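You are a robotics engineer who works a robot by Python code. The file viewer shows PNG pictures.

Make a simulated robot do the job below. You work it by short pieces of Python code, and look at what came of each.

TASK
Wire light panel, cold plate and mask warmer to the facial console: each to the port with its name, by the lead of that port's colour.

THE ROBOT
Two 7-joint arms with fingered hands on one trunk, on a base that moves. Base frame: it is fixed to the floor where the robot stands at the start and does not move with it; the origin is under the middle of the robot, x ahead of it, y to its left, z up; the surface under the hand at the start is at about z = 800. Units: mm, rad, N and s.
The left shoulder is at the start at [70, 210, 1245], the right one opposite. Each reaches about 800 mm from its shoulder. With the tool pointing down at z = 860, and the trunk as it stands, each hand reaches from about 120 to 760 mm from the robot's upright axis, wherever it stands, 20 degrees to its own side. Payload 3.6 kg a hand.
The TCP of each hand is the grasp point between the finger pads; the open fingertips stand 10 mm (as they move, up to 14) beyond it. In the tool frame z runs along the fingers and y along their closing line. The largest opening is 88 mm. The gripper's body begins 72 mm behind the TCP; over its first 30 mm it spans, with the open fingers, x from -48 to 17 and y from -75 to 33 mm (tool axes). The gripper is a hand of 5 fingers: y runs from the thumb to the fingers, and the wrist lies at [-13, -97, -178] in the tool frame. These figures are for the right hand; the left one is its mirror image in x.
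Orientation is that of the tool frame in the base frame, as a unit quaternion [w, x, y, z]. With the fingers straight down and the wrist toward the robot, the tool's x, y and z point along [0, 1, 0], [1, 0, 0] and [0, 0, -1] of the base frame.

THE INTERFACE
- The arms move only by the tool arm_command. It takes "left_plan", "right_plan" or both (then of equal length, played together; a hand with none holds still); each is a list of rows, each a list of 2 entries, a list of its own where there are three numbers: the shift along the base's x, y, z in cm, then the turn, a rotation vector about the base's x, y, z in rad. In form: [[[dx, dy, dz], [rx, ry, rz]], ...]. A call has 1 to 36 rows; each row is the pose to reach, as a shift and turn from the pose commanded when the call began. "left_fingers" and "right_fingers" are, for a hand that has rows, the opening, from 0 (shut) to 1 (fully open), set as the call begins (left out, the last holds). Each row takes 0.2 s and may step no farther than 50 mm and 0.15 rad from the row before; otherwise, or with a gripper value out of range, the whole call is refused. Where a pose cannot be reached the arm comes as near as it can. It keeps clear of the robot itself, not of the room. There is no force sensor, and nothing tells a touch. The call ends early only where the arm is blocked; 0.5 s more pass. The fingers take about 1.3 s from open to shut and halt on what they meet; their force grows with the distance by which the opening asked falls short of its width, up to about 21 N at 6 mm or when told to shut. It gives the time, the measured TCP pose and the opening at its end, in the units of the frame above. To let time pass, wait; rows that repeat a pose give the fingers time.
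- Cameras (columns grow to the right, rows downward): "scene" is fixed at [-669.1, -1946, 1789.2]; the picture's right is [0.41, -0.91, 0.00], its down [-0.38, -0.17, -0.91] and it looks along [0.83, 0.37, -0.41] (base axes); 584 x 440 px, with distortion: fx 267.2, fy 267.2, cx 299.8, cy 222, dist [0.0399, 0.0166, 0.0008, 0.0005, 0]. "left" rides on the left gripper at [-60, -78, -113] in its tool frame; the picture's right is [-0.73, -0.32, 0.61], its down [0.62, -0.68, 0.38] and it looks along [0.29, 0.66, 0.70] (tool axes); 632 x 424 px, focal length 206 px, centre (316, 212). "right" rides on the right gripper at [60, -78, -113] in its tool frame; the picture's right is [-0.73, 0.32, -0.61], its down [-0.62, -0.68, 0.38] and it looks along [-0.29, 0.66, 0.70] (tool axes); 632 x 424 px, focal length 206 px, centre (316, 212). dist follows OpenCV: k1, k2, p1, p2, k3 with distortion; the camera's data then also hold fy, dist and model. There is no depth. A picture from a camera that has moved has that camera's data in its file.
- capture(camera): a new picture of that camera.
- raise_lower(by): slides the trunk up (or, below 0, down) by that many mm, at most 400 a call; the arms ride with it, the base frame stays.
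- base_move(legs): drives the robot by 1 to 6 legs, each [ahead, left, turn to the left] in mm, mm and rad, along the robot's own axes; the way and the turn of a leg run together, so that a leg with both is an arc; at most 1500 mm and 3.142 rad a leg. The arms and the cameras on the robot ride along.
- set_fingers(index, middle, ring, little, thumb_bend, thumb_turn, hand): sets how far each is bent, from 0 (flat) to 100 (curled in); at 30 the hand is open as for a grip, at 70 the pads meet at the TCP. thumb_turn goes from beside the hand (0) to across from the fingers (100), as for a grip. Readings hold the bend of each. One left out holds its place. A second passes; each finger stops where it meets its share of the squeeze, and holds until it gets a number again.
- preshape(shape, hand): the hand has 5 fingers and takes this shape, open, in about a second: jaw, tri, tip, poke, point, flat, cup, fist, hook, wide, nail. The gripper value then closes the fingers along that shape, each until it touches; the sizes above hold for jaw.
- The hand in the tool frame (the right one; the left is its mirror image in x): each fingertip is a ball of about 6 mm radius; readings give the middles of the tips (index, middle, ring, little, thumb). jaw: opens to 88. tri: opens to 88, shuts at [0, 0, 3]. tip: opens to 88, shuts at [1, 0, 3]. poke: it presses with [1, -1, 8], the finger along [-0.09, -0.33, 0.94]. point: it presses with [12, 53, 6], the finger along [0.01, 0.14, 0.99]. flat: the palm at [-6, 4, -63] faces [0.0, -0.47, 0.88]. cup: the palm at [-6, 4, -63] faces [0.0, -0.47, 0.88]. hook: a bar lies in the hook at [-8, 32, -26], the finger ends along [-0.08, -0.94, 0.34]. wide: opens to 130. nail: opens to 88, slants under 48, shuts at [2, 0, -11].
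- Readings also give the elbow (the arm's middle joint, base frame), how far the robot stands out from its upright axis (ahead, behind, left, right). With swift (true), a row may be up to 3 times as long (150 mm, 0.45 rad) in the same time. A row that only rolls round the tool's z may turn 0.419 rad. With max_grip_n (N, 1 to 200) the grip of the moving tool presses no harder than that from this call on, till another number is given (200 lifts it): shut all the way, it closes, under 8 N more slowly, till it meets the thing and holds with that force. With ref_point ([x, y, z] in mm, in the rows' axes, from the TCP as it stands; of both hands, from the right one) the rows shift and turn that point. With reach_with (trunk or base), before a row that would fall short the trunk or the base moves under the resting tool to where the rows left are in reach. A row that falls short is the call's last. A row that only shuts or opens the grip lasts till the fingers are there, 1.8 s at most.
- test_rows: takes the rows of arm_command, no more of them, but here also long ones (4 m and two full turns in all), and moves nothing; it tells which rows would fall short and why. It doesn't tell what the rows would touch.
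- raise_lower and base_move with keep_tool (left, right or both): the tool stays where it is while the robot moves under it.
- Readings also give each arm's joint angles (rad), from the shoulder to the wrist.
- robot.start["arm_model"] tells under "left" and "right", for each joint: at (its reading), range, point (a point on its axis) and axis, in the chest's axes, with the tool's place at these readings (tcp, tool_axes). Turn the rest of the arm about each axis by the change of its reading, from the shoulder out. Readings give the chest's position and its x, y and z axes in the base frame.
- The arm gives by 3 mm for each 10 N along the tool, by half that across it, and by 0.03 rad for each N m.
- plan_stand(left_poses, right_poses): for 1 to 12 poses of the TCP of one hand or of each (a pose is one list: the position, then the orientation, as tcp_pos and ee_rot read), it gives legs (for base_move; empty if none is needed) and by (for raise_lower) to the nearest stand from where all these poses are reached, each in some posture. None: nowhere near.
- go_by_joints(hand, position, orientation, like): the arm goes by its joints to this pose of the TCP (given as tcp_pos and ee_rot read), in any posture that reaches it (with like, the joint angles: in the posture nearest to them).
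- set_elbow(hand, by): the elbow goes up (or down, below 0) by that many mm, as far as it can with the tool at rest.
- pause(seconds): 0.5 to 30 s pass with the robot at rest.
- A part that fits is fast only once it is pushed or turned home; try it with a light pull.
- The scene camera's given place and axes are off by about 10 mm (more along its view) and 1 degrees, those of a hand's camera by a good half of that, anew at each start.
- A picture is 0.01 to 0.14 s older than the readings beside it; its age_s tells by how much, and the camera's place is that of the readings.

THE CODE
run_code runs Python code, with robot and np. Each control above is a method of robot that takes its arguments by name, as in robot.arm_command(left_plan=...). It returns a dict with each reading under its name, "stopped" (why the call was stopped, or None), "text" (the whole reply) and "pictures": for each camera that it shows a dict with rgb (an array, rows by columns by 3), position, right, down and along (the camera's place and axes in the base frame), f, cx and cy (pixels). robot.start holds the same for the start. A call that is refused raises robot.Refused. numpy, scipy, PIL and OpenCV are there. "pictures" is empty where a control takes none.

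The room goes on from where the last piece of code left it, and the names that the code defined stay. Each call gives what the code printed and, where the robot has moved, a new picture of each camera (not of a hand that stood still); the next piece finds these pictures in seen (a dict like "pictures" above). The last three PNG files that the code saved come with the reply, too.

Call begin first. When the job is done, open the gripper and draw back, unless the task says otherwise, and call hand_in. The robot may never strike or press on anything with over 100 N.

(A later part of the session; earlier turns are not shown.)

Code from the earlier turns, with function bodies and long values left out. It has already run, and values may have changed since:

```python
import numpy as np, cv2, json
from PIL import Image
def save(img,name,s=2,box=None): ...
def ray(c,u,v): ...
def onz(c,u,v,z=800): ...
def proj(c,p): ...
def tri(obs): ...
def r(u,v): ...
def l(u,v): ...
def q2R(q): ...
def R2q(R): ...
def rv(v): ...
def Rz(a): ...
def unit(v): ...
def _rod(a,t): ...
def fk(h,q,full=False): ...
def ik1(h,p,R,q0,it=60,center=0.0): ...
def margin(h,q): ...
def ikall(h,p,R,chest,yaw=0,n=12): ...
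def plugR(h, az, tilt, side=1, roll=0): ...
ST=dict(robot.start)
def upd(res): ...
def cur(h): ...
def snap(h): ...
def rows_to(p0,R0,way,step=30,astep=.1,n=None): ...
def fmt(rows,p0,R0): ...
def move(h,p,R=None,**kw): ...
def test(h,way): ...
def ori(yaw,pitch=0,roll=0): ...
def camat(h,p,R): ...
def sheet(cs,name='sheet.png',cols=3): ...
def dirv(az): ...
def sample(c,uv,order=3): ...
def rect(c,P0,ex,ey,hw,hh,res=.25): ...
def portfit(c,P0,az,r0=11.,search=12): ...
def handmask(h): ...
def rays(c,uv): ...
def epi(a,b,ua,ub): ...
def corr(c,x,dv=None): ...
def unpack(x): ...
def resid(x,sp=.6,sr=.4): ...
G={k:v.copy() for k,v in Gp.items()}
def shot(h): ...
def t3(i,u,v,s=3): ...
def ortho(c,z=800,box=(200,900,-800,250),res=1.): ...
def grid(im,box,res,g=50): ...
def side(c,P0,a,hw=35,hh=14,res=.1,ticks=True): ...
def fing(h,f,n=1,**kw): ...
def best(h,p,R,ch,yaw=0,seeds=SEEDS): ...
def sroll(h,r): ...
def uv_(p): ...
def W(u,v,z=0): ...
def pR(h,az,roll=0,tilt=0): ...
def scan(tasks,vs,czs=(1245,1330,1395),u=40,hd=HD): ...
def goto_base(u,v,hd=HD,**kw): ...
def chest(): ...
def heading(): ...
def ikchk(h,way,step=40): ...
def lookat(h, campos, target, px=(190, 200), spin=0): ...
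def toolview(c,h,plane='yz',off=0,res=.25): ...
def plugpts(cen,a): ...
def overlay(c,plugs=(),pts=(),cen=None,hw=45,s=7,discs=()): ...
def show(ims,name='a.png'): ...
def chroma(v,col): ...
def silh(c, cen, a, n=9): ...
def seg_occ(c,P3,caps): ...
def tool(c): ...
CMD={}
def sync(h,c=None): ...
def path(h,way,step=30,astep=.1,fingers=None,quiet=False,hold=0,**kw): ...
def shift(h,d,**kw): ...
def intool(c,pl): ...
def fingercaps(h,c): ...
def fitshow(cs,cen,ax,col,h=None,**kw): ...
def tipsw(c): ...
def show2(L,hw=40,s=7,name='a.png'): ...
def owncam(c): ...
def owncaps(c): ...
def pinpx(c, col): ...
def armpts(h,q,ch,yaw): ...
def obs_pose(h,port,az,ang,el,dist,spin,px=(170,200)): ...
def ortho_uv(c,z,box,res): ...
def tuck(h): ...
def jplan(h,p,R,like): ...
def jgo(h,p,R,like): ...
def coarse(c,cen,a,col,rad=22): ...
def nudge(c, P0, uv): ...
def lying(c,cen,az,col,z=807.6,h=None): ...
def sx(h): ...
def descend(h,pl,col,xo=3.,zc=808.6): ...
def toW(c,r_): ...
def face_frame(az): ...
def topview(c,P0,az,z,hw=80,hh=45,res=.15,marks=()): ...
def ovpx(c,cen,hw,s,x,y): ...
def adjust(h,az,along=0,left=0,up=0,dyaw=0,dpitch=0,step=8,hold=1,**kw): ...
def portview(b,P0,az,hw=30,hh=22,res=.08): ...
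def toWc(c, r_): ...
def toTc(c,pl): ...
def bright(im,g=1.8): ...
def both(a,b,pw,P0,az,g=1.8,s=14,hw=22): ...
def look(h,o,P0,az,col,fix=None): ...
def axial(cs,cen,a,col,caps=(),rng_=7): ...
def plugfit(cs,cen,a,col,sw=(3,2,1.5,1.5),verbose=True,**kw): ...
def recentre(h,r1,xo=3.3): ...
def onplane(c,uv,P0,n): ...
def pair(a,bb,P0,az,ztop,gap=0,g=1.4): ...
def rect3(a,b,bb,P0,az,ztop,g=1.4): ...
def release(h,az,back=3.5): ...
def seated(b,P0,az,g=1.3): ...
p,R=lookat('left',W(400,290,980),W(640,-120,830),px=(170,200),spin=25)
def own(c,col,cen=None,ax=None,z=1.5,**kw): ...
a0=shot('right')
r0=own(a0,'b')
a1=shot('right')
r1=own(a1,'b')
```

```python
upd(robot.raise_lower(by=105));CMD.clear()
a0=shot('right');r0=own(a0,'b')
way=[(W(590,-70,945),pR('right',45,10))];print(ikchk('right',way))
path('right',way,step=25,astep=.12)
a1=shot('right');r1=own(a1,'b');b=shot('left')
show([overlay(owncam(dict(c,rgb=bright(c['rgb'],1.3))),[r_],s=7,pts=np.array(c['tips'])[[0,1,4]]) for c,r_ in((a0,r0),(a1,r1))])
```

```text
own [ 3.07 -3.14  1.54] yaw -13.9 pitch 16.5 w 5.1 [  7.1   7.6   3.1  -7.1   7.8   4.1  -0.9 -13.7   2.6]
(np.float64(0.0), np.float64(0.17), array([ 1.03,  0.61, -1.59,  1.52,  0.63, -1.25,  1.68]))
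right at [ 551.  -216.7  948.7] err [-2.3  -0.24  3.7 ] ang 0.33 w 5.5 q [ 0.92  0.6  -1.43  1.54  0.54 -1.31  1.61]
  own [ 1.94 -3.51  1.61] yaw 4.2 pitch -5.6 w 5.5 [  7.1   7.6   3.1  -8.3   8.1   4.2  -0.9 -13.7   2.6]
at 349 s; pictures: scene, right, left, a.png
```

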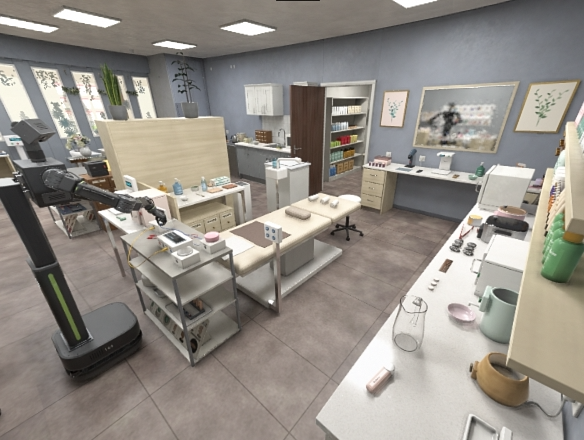

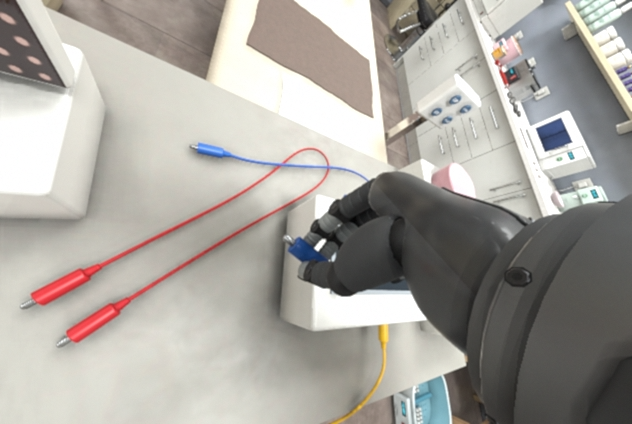

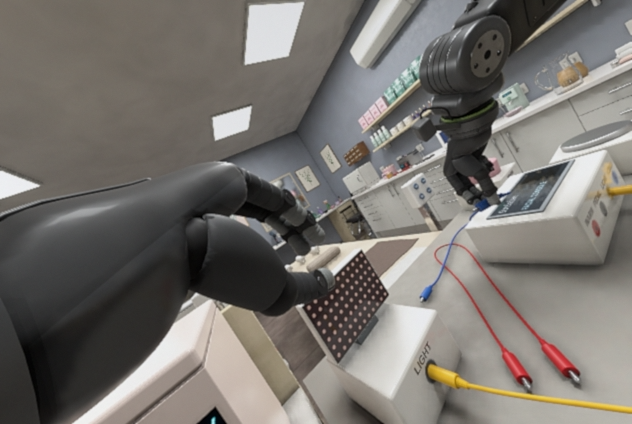

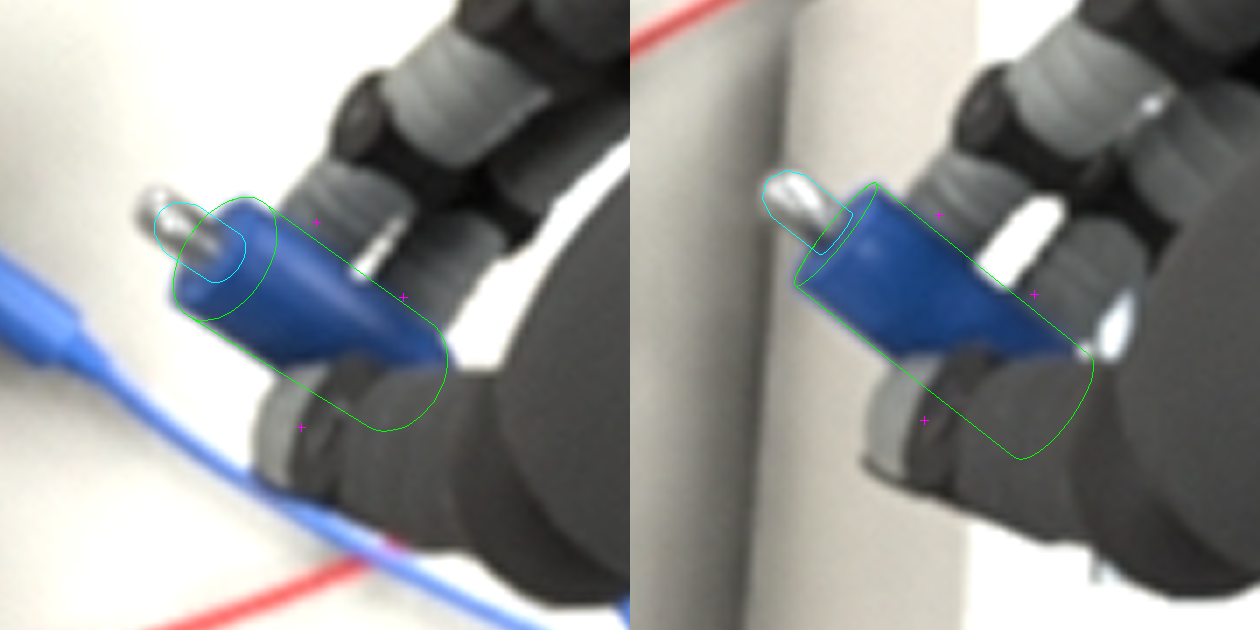

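```python
goto_base(60,-75);CMD.clear()
upd(robot.set_elbow(hand='right',by=50));print(np.array(ST['right_joint angles']))
a0=shot('right');r0=own(a0,'b')
PL=G['cC'];az=-16.5;d,l_=face_frame(az)
way=[(W(480,-315,935),pR('right',0,25))];print(ikchk('right',way))
path('right',way,step=25,astep=.12)
a1=shot('right');r1=own(a1,'b');b=shot('left')
show([overlay(owncam(dict(c,rgb=bright(c['rgb'],1.3))),[r_],s=7,pts=np.array(c['tips'])[[0,1,4]]) for c,r_ in((a0,r0),(a1,r1))])
```

```text
base [ 56.53 -68.25] -15.4 out [576.0, 267.0, 527.0, 431.0]
[ 1.17  0.59 -1.8   1.54  0.7  -1.18  1.8 ]
  own [ 3.07 -3.68  1.52] yaw -3.7 pitch 7.2 w 5.0 [  7.1   7.6   3.1  -6.7   6.8   3.3  -0.2 -14.    3.3]
(np.float64(0.0), np.float64(0.16), array([ 1.05,  0.92, -1.72,  1.78,  0.94, -1.25,  2.36]))
right at [ 384.4 -425.4  935.4] err [-0.7   0.42  0.4 ] ang 0.4 w 5.4 q [ 1.07  0.92 -1.74  1.79  0.95 -1.26  2.37]
  own [ 2.9  -4.03  1.4 ] yaw -10.0 pitch 13.5 w 5.4 [  7.1   7.6   3.1  -6.7   6.8   3.3  -1.3 -14.1   2.7]
at 354 s; pictures: scene, right, left, a.png
```

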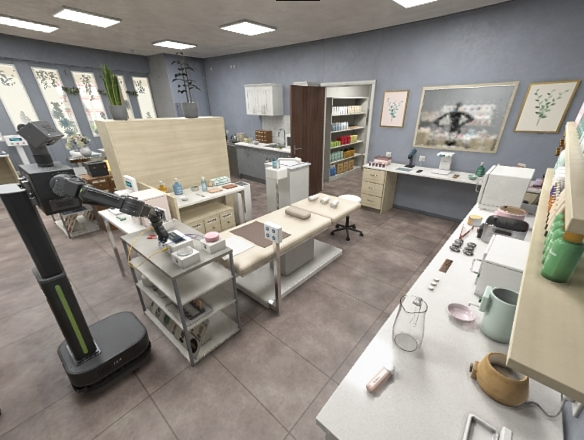

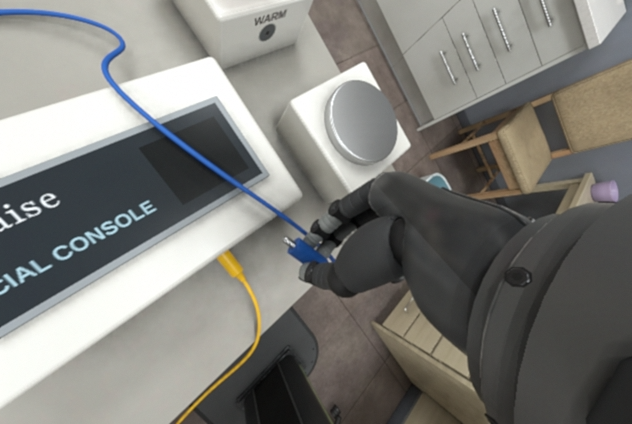

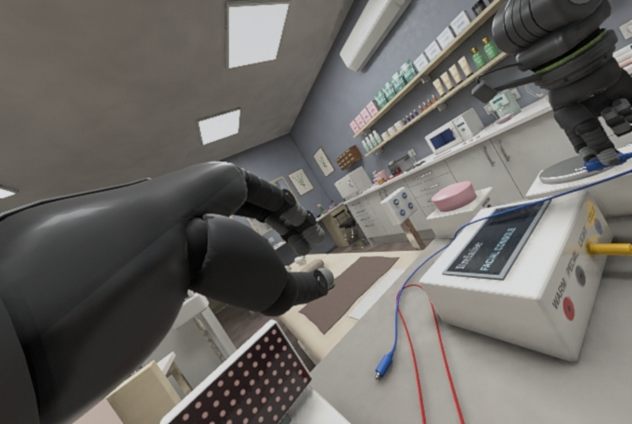

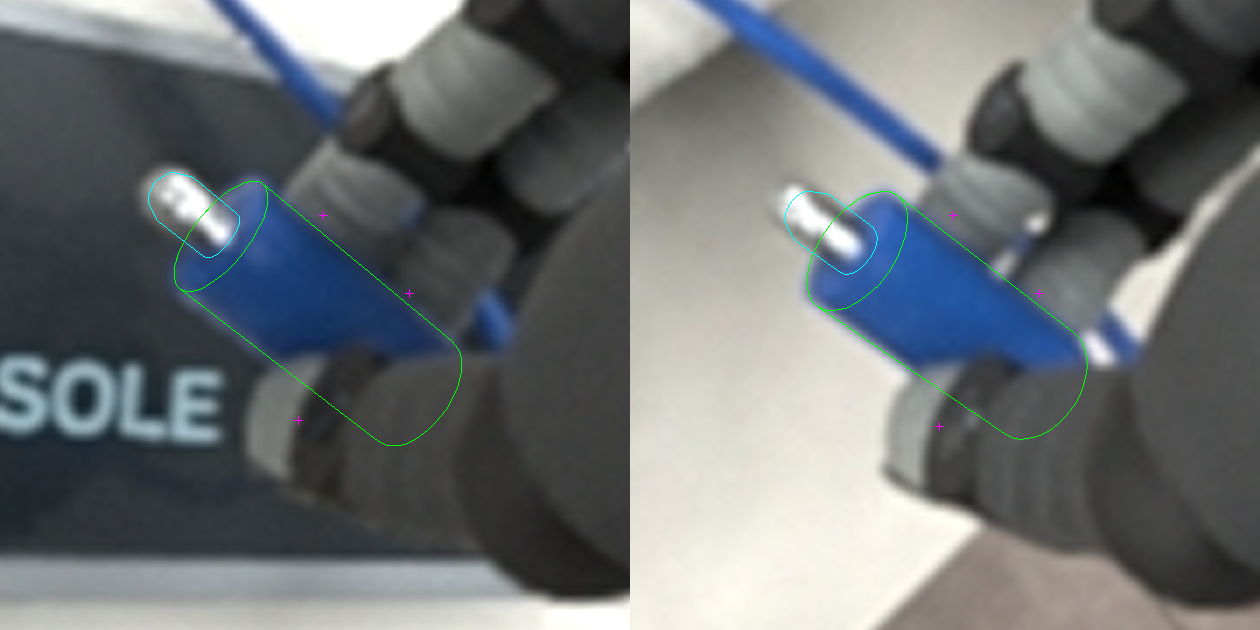

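```python
pO,RO=obs_pose('left',PL,az,-45,24,280,35)
print(uv_(pO),uv_(pO+RO@[13,-97,-178]),ikchk('left',[(pO,RO)]))
move('left',pO,RO,step=40,astep=.14,hold=1)
b=shot('left');save(b['rgb'],'a.png',3,(300,0,632,330))
```

```text
[ 484.43 -157.72  927.04] [331.35 -41.01 991.91] (np.float64(0.0), np.float64(0.36), array([-0.18, -0.05, -0.56,  1.48, -0.22,  0.03,  0.06]))
left at [ 428.6 -272.3  927.1] err [-0.43  2.43  0.06] ang 0.25 w 17.4 q [-0.18 -0.03 -0.56  1.51 -0.21  0.03  0.06]
at 357 s; pictures: scene, left, a.png
```

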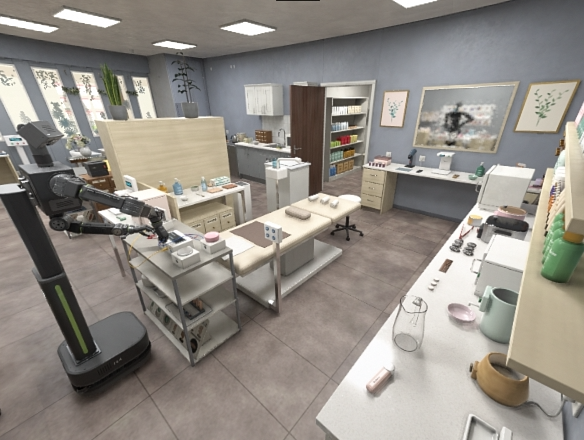

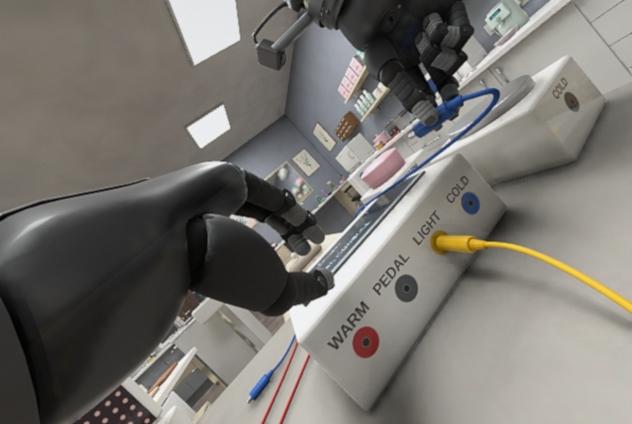

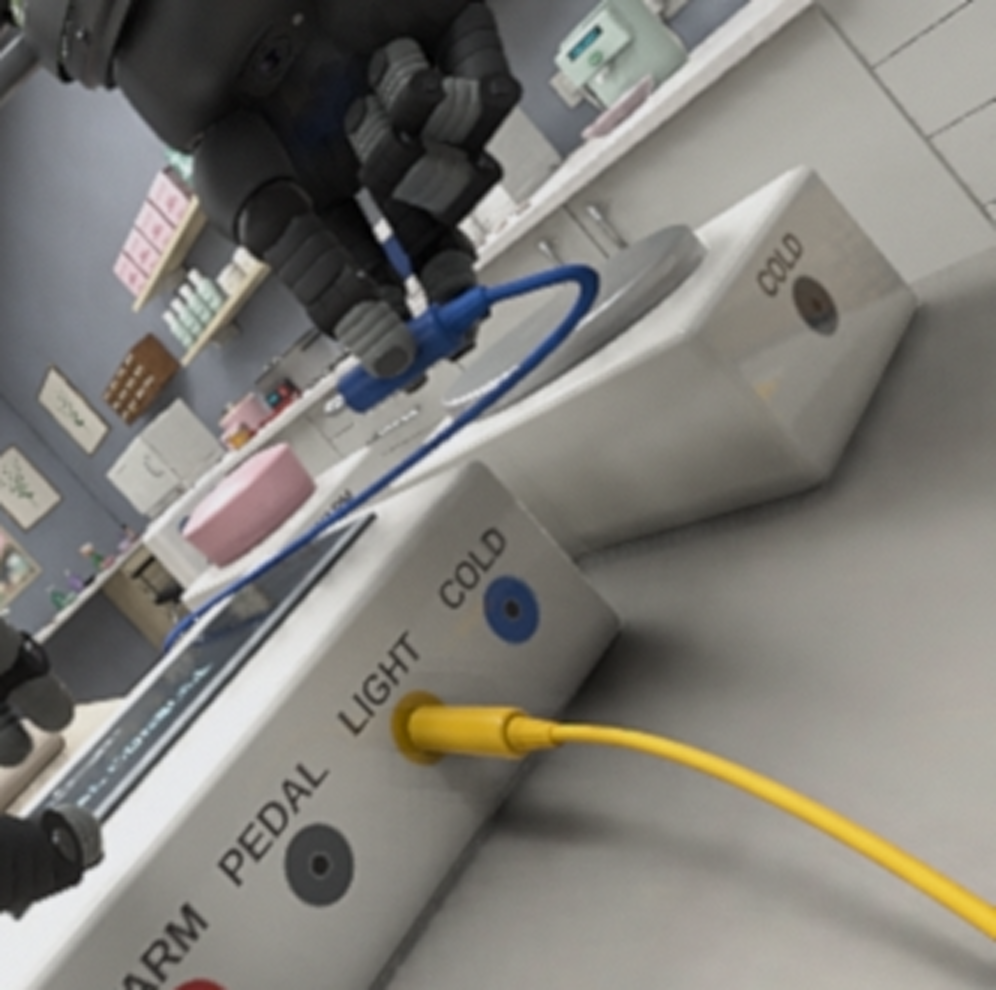

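```python
way=[(W(430,-410,925),pR('right',0,25)),(W(425,-412,846),pR('right',-5,18))];print(ikchk('right',way))
path('right',way,step=18,astep=.12,hold=1)
a0=shot('right');r0=own(a0,'b');b=shot('left');save(b['rgb'],'b.png',3,(300,0,632,330))
show([overlay(owncam(dict(c,rgb=bright(c['rgb'],1.3))),[r_],s=7,pts=np.array(c['tips'])[[0,1,4]]) for c,r_ in((a0,r0),)])
```

```text
(np.float64(0.0), np.float64(0.26), array([ 0.6 ,  1.  , -1.44,  1.63,  0.64, -1.16,  2.34]))
right at [ 307.9 -507.5  845.7] err [ 0.48 -1.67 -0.3 ] ang 0.4 w 3.4 q [ 0.88  0.99 -1.83  1.63  0.73 -1.06  2.48]
  own [ 3.33 -4.18  1.53] yaw -5.1 pitch 8.1 w 3.4 [  8.    7.5   3.5  -7.9   7.3   4.    0.3 -14.3   2.7]
at 360 s; pictures: scene, right, b.png, a.png
```

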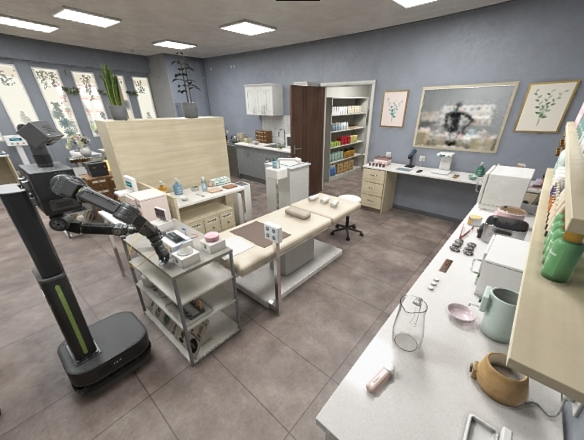

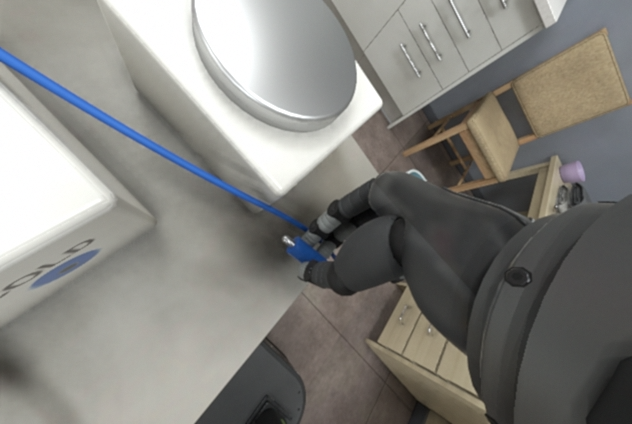

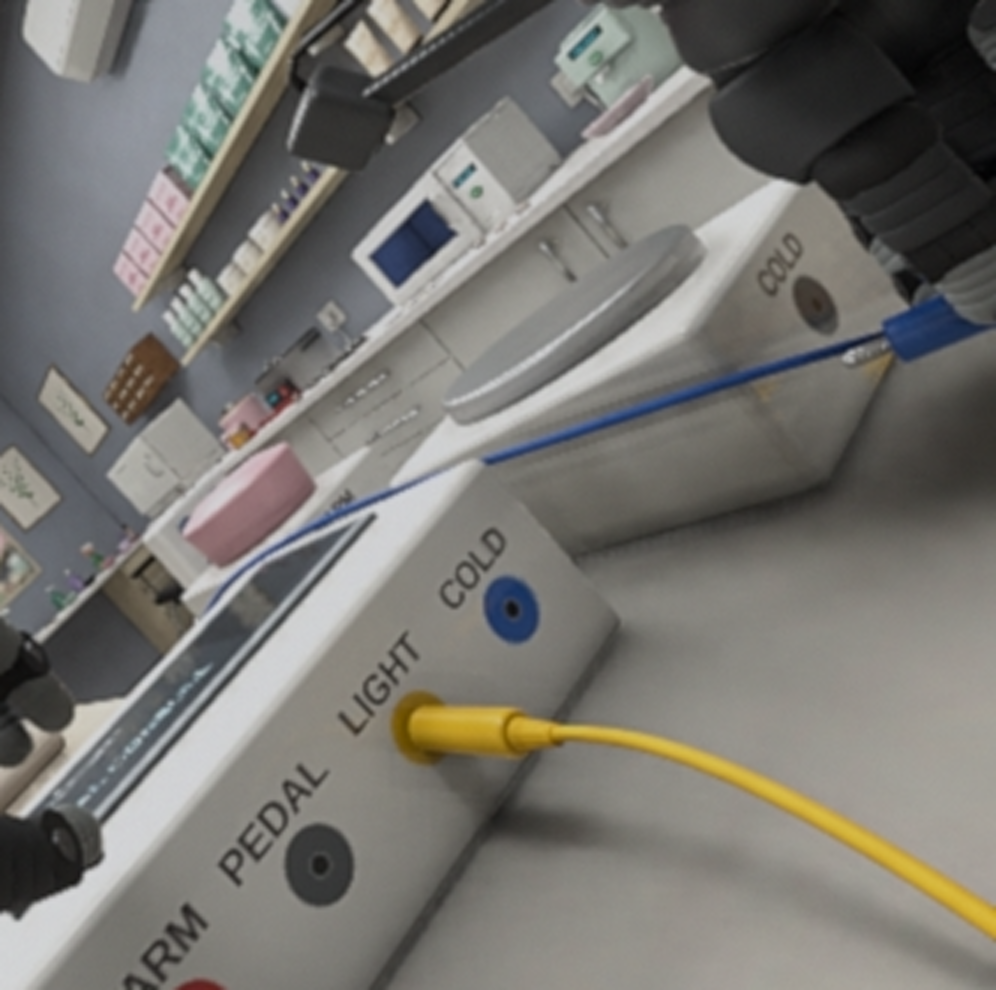

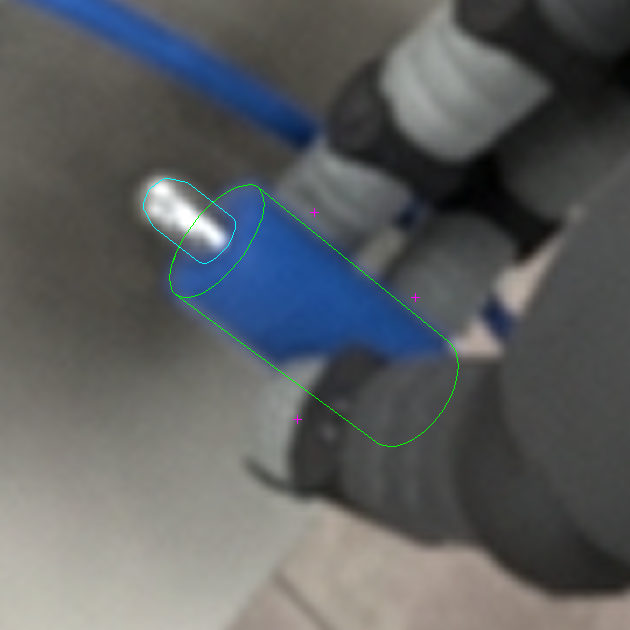

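```python
R=pR('right',az,14)
way=[(W(435,-350,843),pR('right',-12,16)),(PL-d*50-R@np.array([3,-4,2.]),R)];print(ikchk('right',way))
path('right',way,step=18,astep=.12,hold=1)
def measure(h,o,PL,az,col,ztop):
    d,l_=face_frame(az)
    a=shot(h);b=shot(o);r1=own(a,col,z=2)
    f=portfit(b,PL,az,search=8);print('port',f['P']-PL,round(f['r'],2),round(f['rms'],2));bb=nudge(b,PL,f['uv'])
    pj=plugfit([a,bb],toWc(a,r1)[0],tool(a)[1][:,0]*sx(h),col,caps=fingercaps(h,a),sw=(4,3),sax=.1);tip=pj[0]+pj[1]*25
    print('tip',np.array([(tip-PL)@d,(tip-PL)@l_,(tip-PL)[2]]),'cam',(a['position']-PL)@d,a['position'][2],toTc(a,pj))
    show([overlay(dict(a,rgb=bright(a['rgb'],1.3)),[pj],s=9,hw=35),overlay(dict(bb,rgb=bright(bb['rgb'],1.5)),[pj],cen=PL-d*35,discs=[(PL,az)],hw=45,s=7),overlay(dict(bb,rgb=bright(bb['rgb'],1.5)),[],cen=PL-d*35,hw=45,s=7)])
    show([topview(a,PL-d*40,az,PL[2],hw=30,hh=30,res=.1),topview(a,PL,az,ztop,hw=70,hh=42,res=.14)[:600]],'b.png')
    return a,bb,pj
a,bb,pj=measure('right','left',PL,az,'b',881)
```

```text
(np.float64(0.0), np.float64(0.04), array([ 0.77,  0.71, -1.59,  1.51,  0.71, -1.38,  2.66]))
right at [ 364.8 -431.2  842.2] err [ 0.03 -2.79 -0.15] ang 0.1 w 3.4 q [ 0.87  0.7  -1.75  1.5   0.79 -1.32  2.72]
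  own [ 2.95 -3.78  2.01] yaw -5.8 pitch 8.3 w 3.4 [  8.    7.5   3.5  -7.4   7.6   3.7   0.3 -14.3   2.7]
port [-0.53 -1.79 -3.05] 12.07 0.12
plug [ 368.63 -426.42  841.04] az -16.7 el -1.2 n 23 rms 0.24 bias 0.07 
tip [-24.87  -1.43  -0.84] cam 8.100236110186493 976.3577931940592 (array([ 2.93, -4.7 ,  0.74]), array([1.  , 0.01, 0.02]))
at 362 s; pictures: scene, right, a.png, b.png
```

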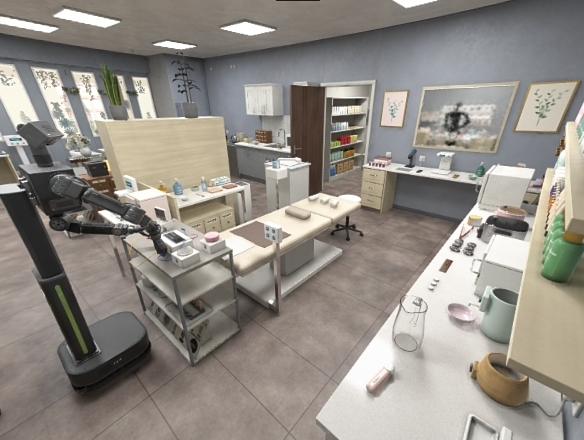

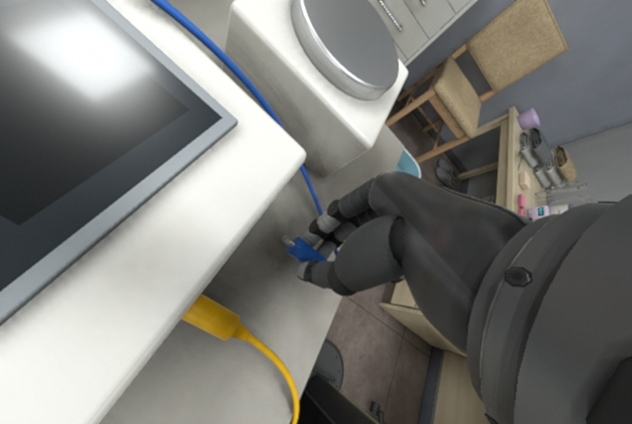

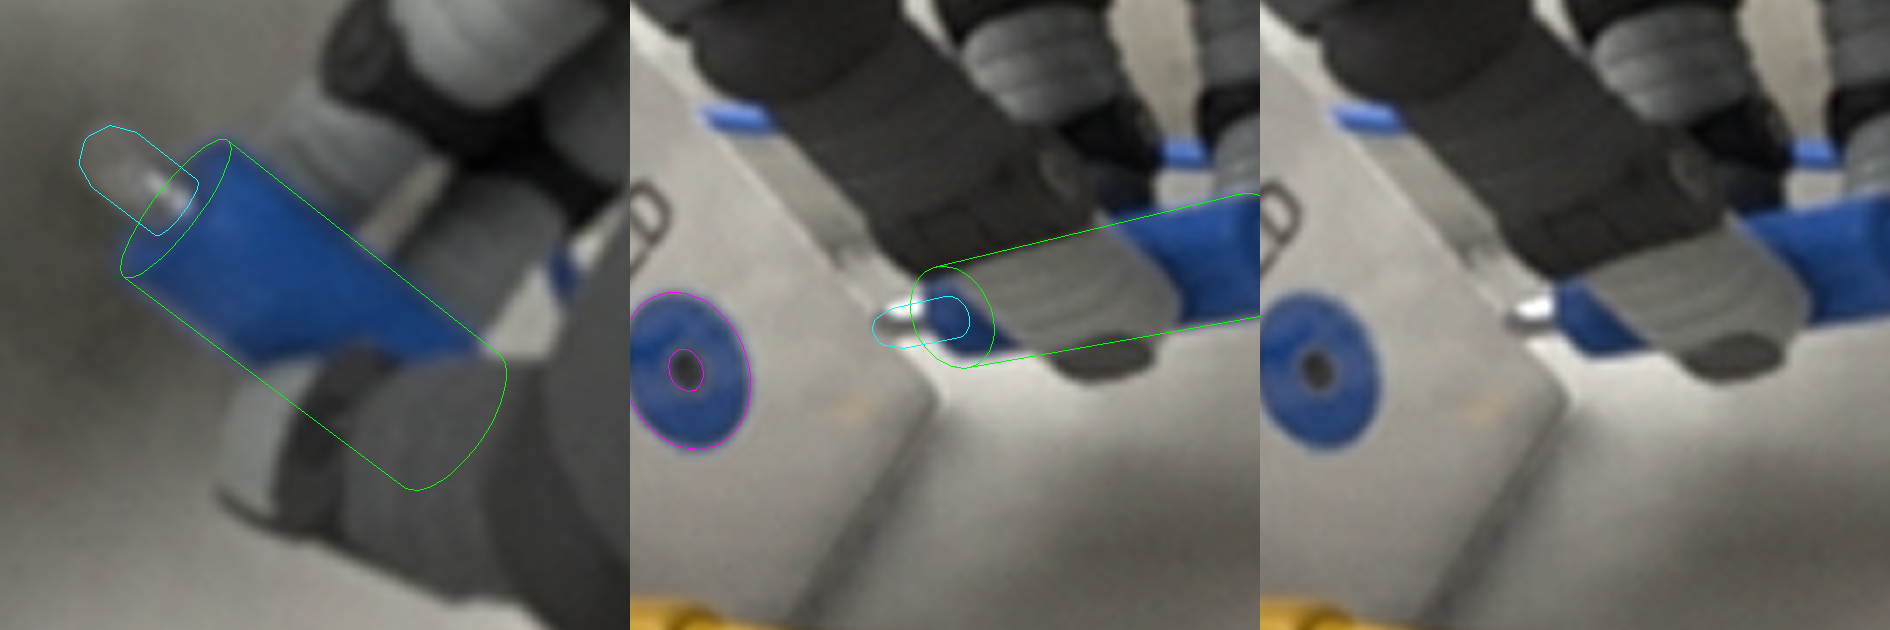

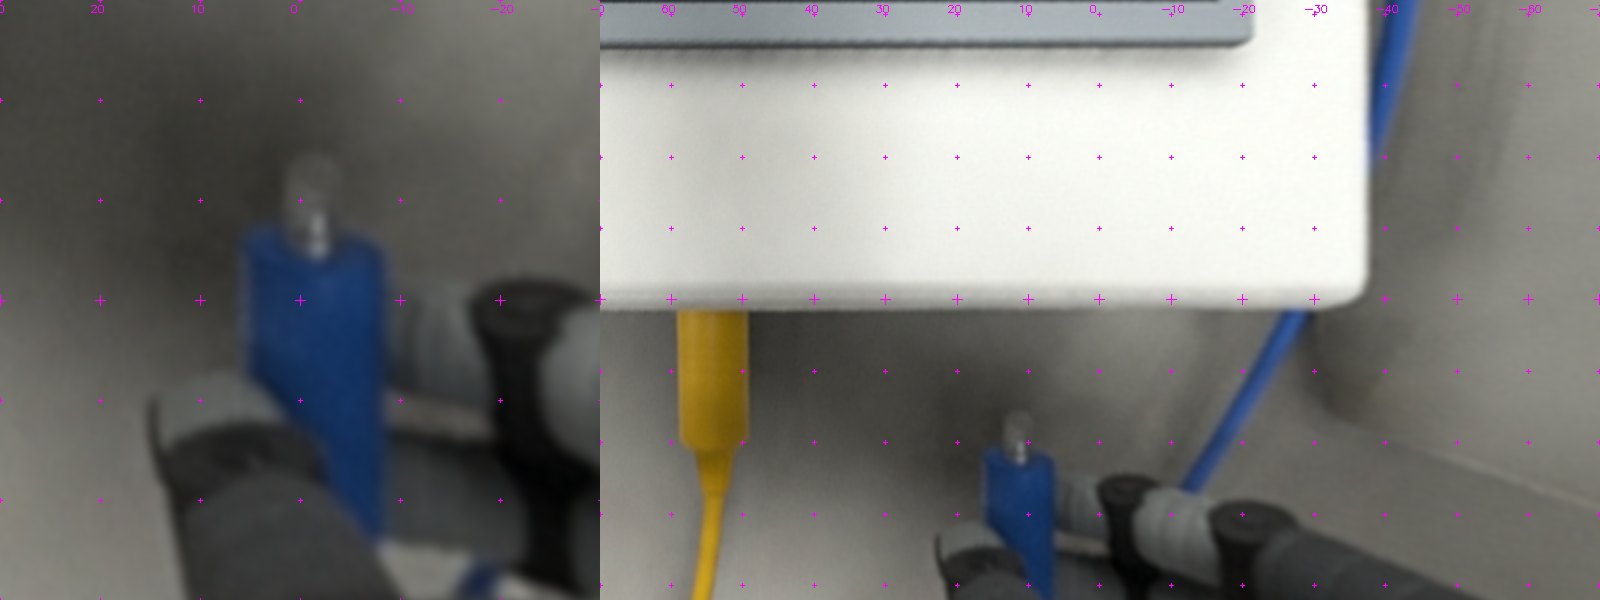

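```python
def ball(a,bb,pj,PL,az,pa,pb,da=0,dl=0):
    d,l_=face_frame(az)
    ua=ovpx(a,pj[0],35,9,*pa);ub=ovpx(bb,PL-d*35,45,7,*pb)
    a_=dict(a);a_['position']=a['position']+d*da+l_*dl
    T,res_=tri([(a_,*ua),(bb,*ub)]);e=np.array([(T-PL)@d,(T-PL)@l_,(T-PL)[2]]);print('ball',e,res_)
    return e,a_,T
e,a_,T=ball(a,bb,pj,PL,az,(108,157),(264,316),da=1.4,dl=-.2)
pj2=plugfit([a_,bb],T-d*22.3,d,'b',caps=fingercaps('right',a),sax=.08);tip=pj2[0]+pj2[1]*25
print('tip',(tip-PL)@d,(tip-PL)@l_,(tip-PL)[2]);rh=toTc(a_,pj2)
show([overlay(a_,[pj2],pts=[T],s=9,hw=35),overlay(dict(bb,rgb=bright(bb['rgb'],1.4)),[pj2],pts=[T],cen=PL-d*45,discs=[(PL,az)],hw=45,s=7)])
```

```text
ball [-27.23  -2.2   -0.23] [array([ 1.4, -0.4]), array([-0.8,  1. ])]
plug [ 370.52 -426.75  842.32] az -15.3 el 3.3 n 22 rms 0.26 bias -0.02 
tip -23.00531760821058 -0.6241814362224889 2.3964709974054585
at 362 s; pictures: a.png
```

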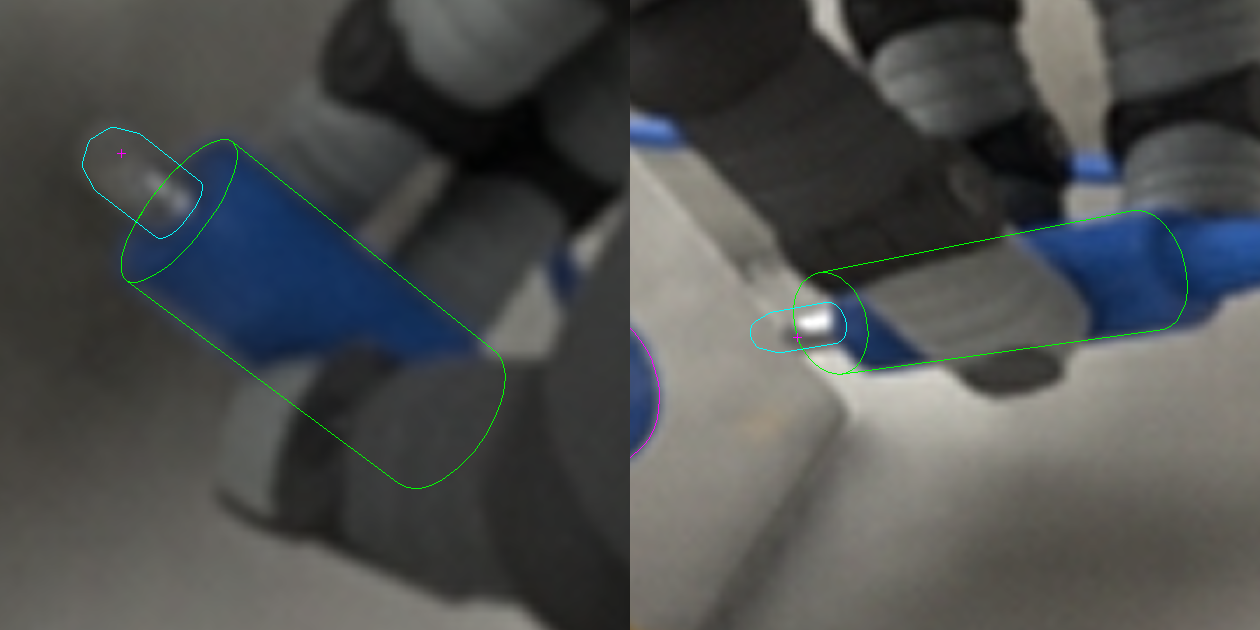

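```python
ub=ovpx(bb,PL-d*35,45,7,264,316)
for gap in (25.5,26.5,27.5):
    Q=onplane(bb,ub,PL-d*gap,d);print(gap,round((Q-PL)@l_,2),round((Q-PL)[2],2))
rh=(np.array([3,-4.5,1.0]),np.array([1.,0,-.02]))
adjust('right',az,along=20.5,left=3.2,up=.5,dpitch=-1)
a=shot('right');b=shot('left')
def pair(a,bb,P0,az,ztop,gap=0,g=1.6):
    print('cam',(a['position']-P0)@dirv(az),a['position'][2])
    i1=topview(dict(a,rgb=bright(a['rgb'],1.3)),P0-dirv(az)*15,az,P0[2],hw=70,hh=42,res=.14)[:600]
    show([i1,portview(dict(bb,rgb=bright(bb['rgb'],g)),P0-dirv(az)*gap,az,hw=30,hh=30,res=.1)])
bb=dict(bb,rgb=b['rgb']);pair(a,bb,PL,az,881)
```

```text
25.5 -5.81 -1.69
26.5 -4.58 -0.89
27.5 -3.34 -0.09
right at [ 386.8 -433.   844.8] err [ 1.45 -1.83  1.46] ang 0.31 w 3.4 q [ 0.91  0.65 -1.76  1.42  0.85 -1.31  2.66]
cam 30.03717021576191 980.8462147500765
  sight: per mm gap the tip shows right 1.02, down 0.67
at 363 s; pictures: scene, right, a.png
```

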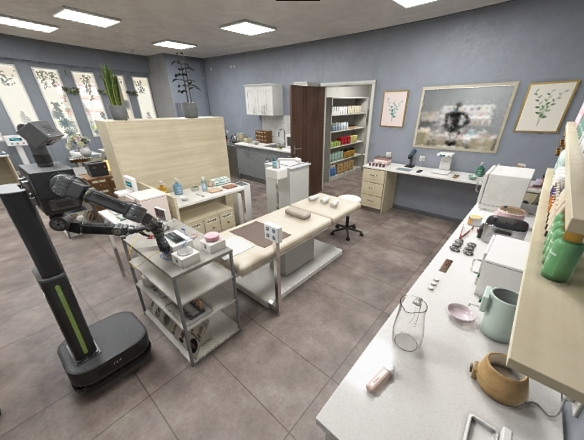

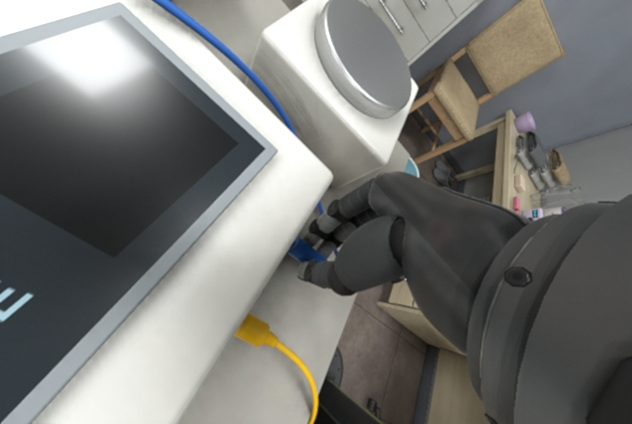

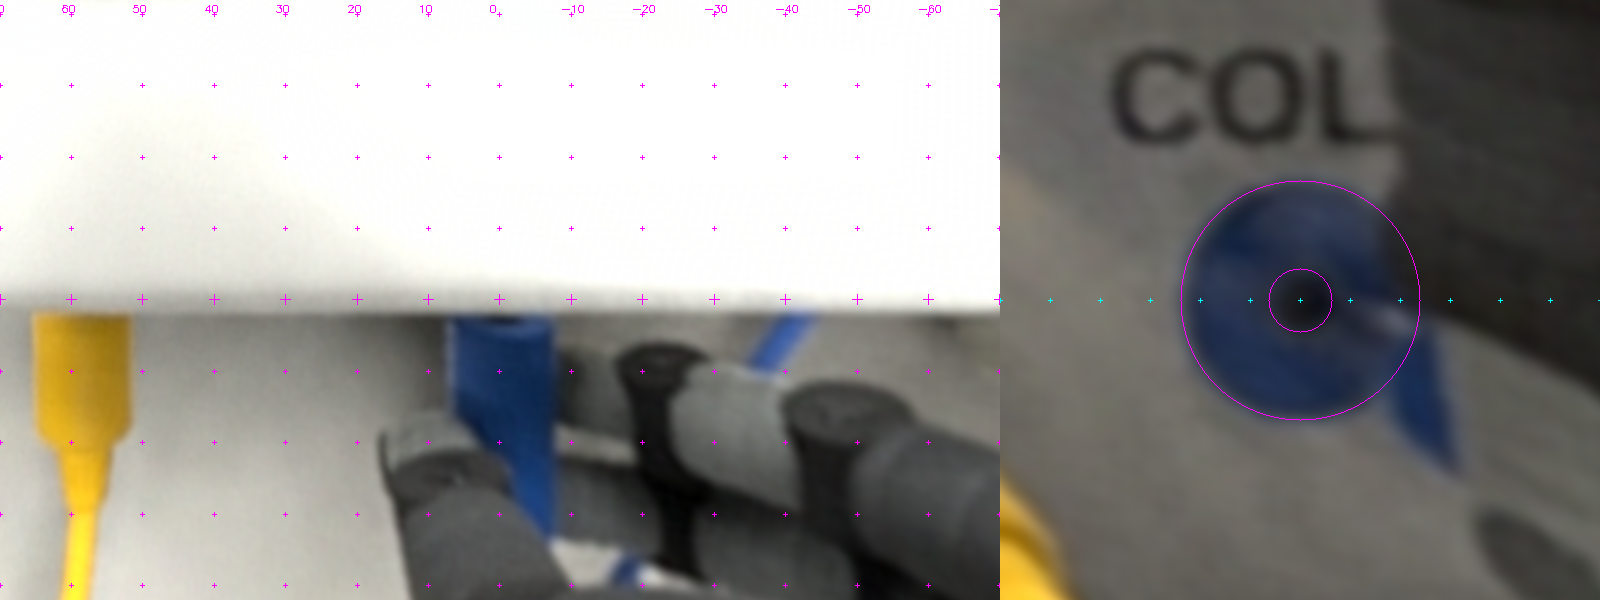

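```python
def rect3(a,b,bb,P0,az,g=1.7,hw=42):
    i1=topview(dict(a,rgb=bright(a['rgb'],1.3)),P0-dirv(az)*15+face_frame(az)[1]*(hw-20),az,P0[2],hw=hw,hh=36,res=.12)[:600]
    i3=overlay(dict(bb,rgb=bright(b['rgb'],g)),[(P0-dirv(az)*15.8,dirv(az))],cen=P0-dirv(az)*16,discs=[(P0,az)],hw=25,s=12)
    i4=overlay(owncam(dict(a,rgb=bright(a['rgb'],1.3))),[rh],hw=30,s=10)
    print('cam',(a['position']-P0)@dirv(az),np.array(a['tips'])[[0,1,4]].ravel());return np.hstack([i1,i3,i4])
adjust('right',az,along=5,left=.6,up=-.3,step=2.5,hold=0,quiet=True)
adjust('right',az,along=5.5,step=2)
a=shot('right');b=shot('left');i0=rect3(a,b,bb,PL,az);show([i0])
```

```text
right at [ 393.3 -434.   842.8] err [-2.29 -0.43 -0.24] ang 0.38 w 3.2 q [ 0.91  0.63 -1.75  1.38  0.86 -1.31  2.63]
cam 39.266026754571584 [  8.    7.5   3.5  -7.4   7.6   3.7  -1.3 -12.6   2.7]
at 365 s; pictures: scene, right, a.png
```

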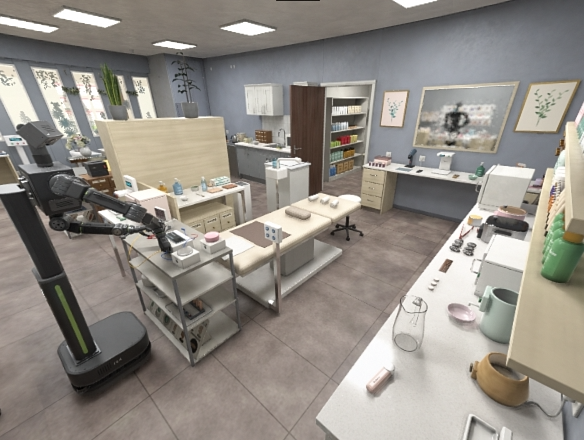

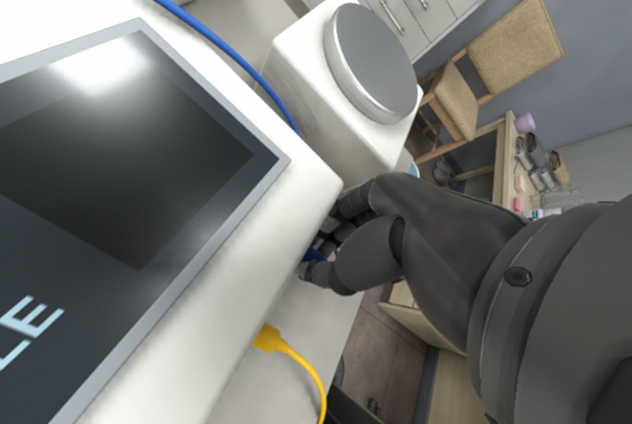

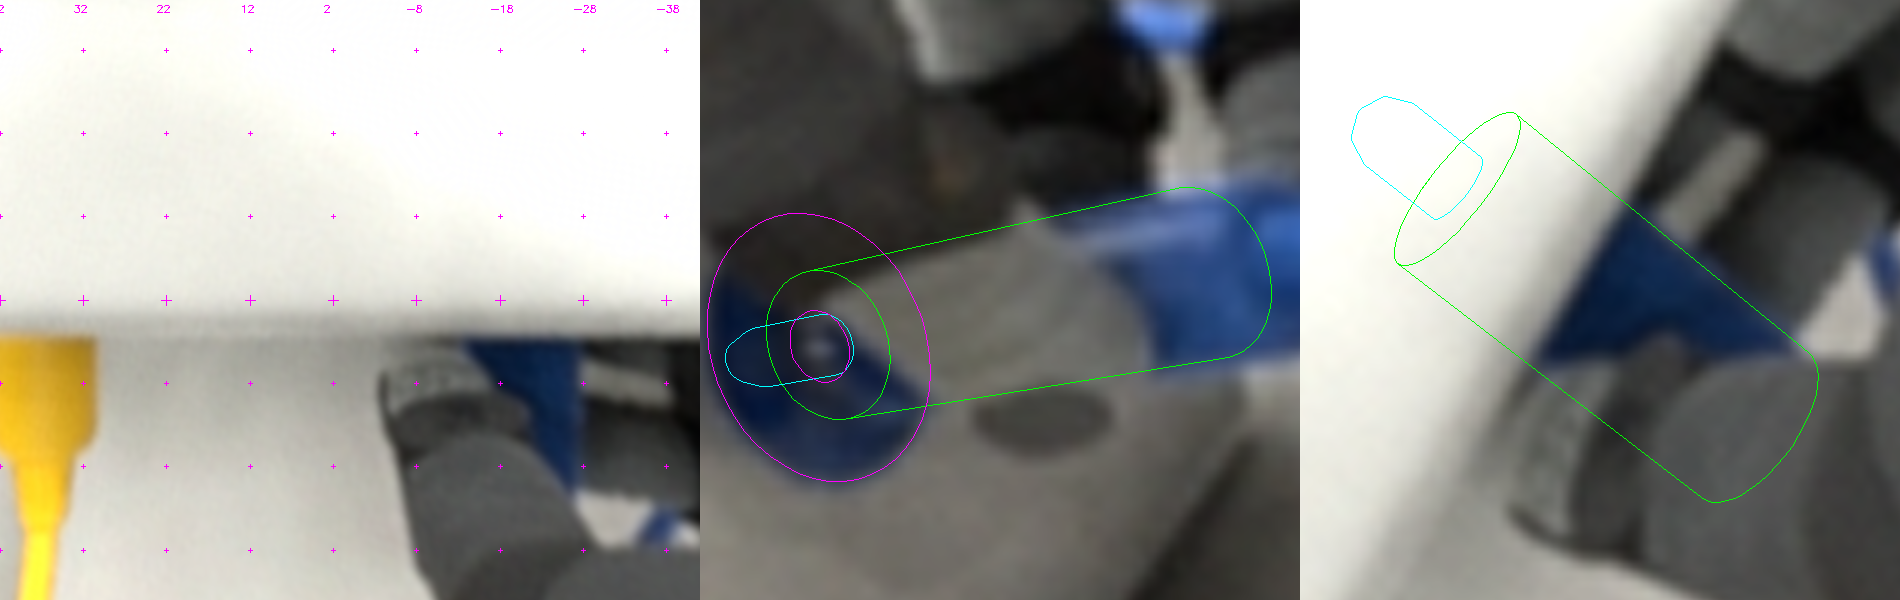

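```python
fing('right',0,n=2,max_grip_n=16)
adjust('right',az,along=6,step=1.5)
a=shot('right');b=shot('left');i0=rect3(a,b,bb,PL,az)
adjust('right',az,along=3,step=1.5)
a=shot('right');b=shot('left');i1=rect3(a,b,bb,PL,az)
Image.fromarray(np.vstack([i0,i1])).save('a.png')
```

```text
right at [ 397.4 -435.3  842.5] err [-3.95 -0.02 -0.54] ang 0.6 w 3.4 q [ 0.92  0.62 -1.74  1.35  0.87 -1.31  2.62]
cam 42.86554346764933 [  4.5   7.    2.6  -6.8   6.6   3.9  -1.7 -13.5   2.9]
right at [ 401.1 -436.9  843.6] err [-3.12 -0.77  0.56] ang 0.58 w 3.2 q [ 0.92  0.62 -1.74  1.34  0.87 -1.3   2.6 ]
cam 47.4349399765862 [  7.6   7.    4.   -6.8   6.6   3.9  -1.7 -13.5   2.9]
at 369 s; pictures: scene, right, a.png
```

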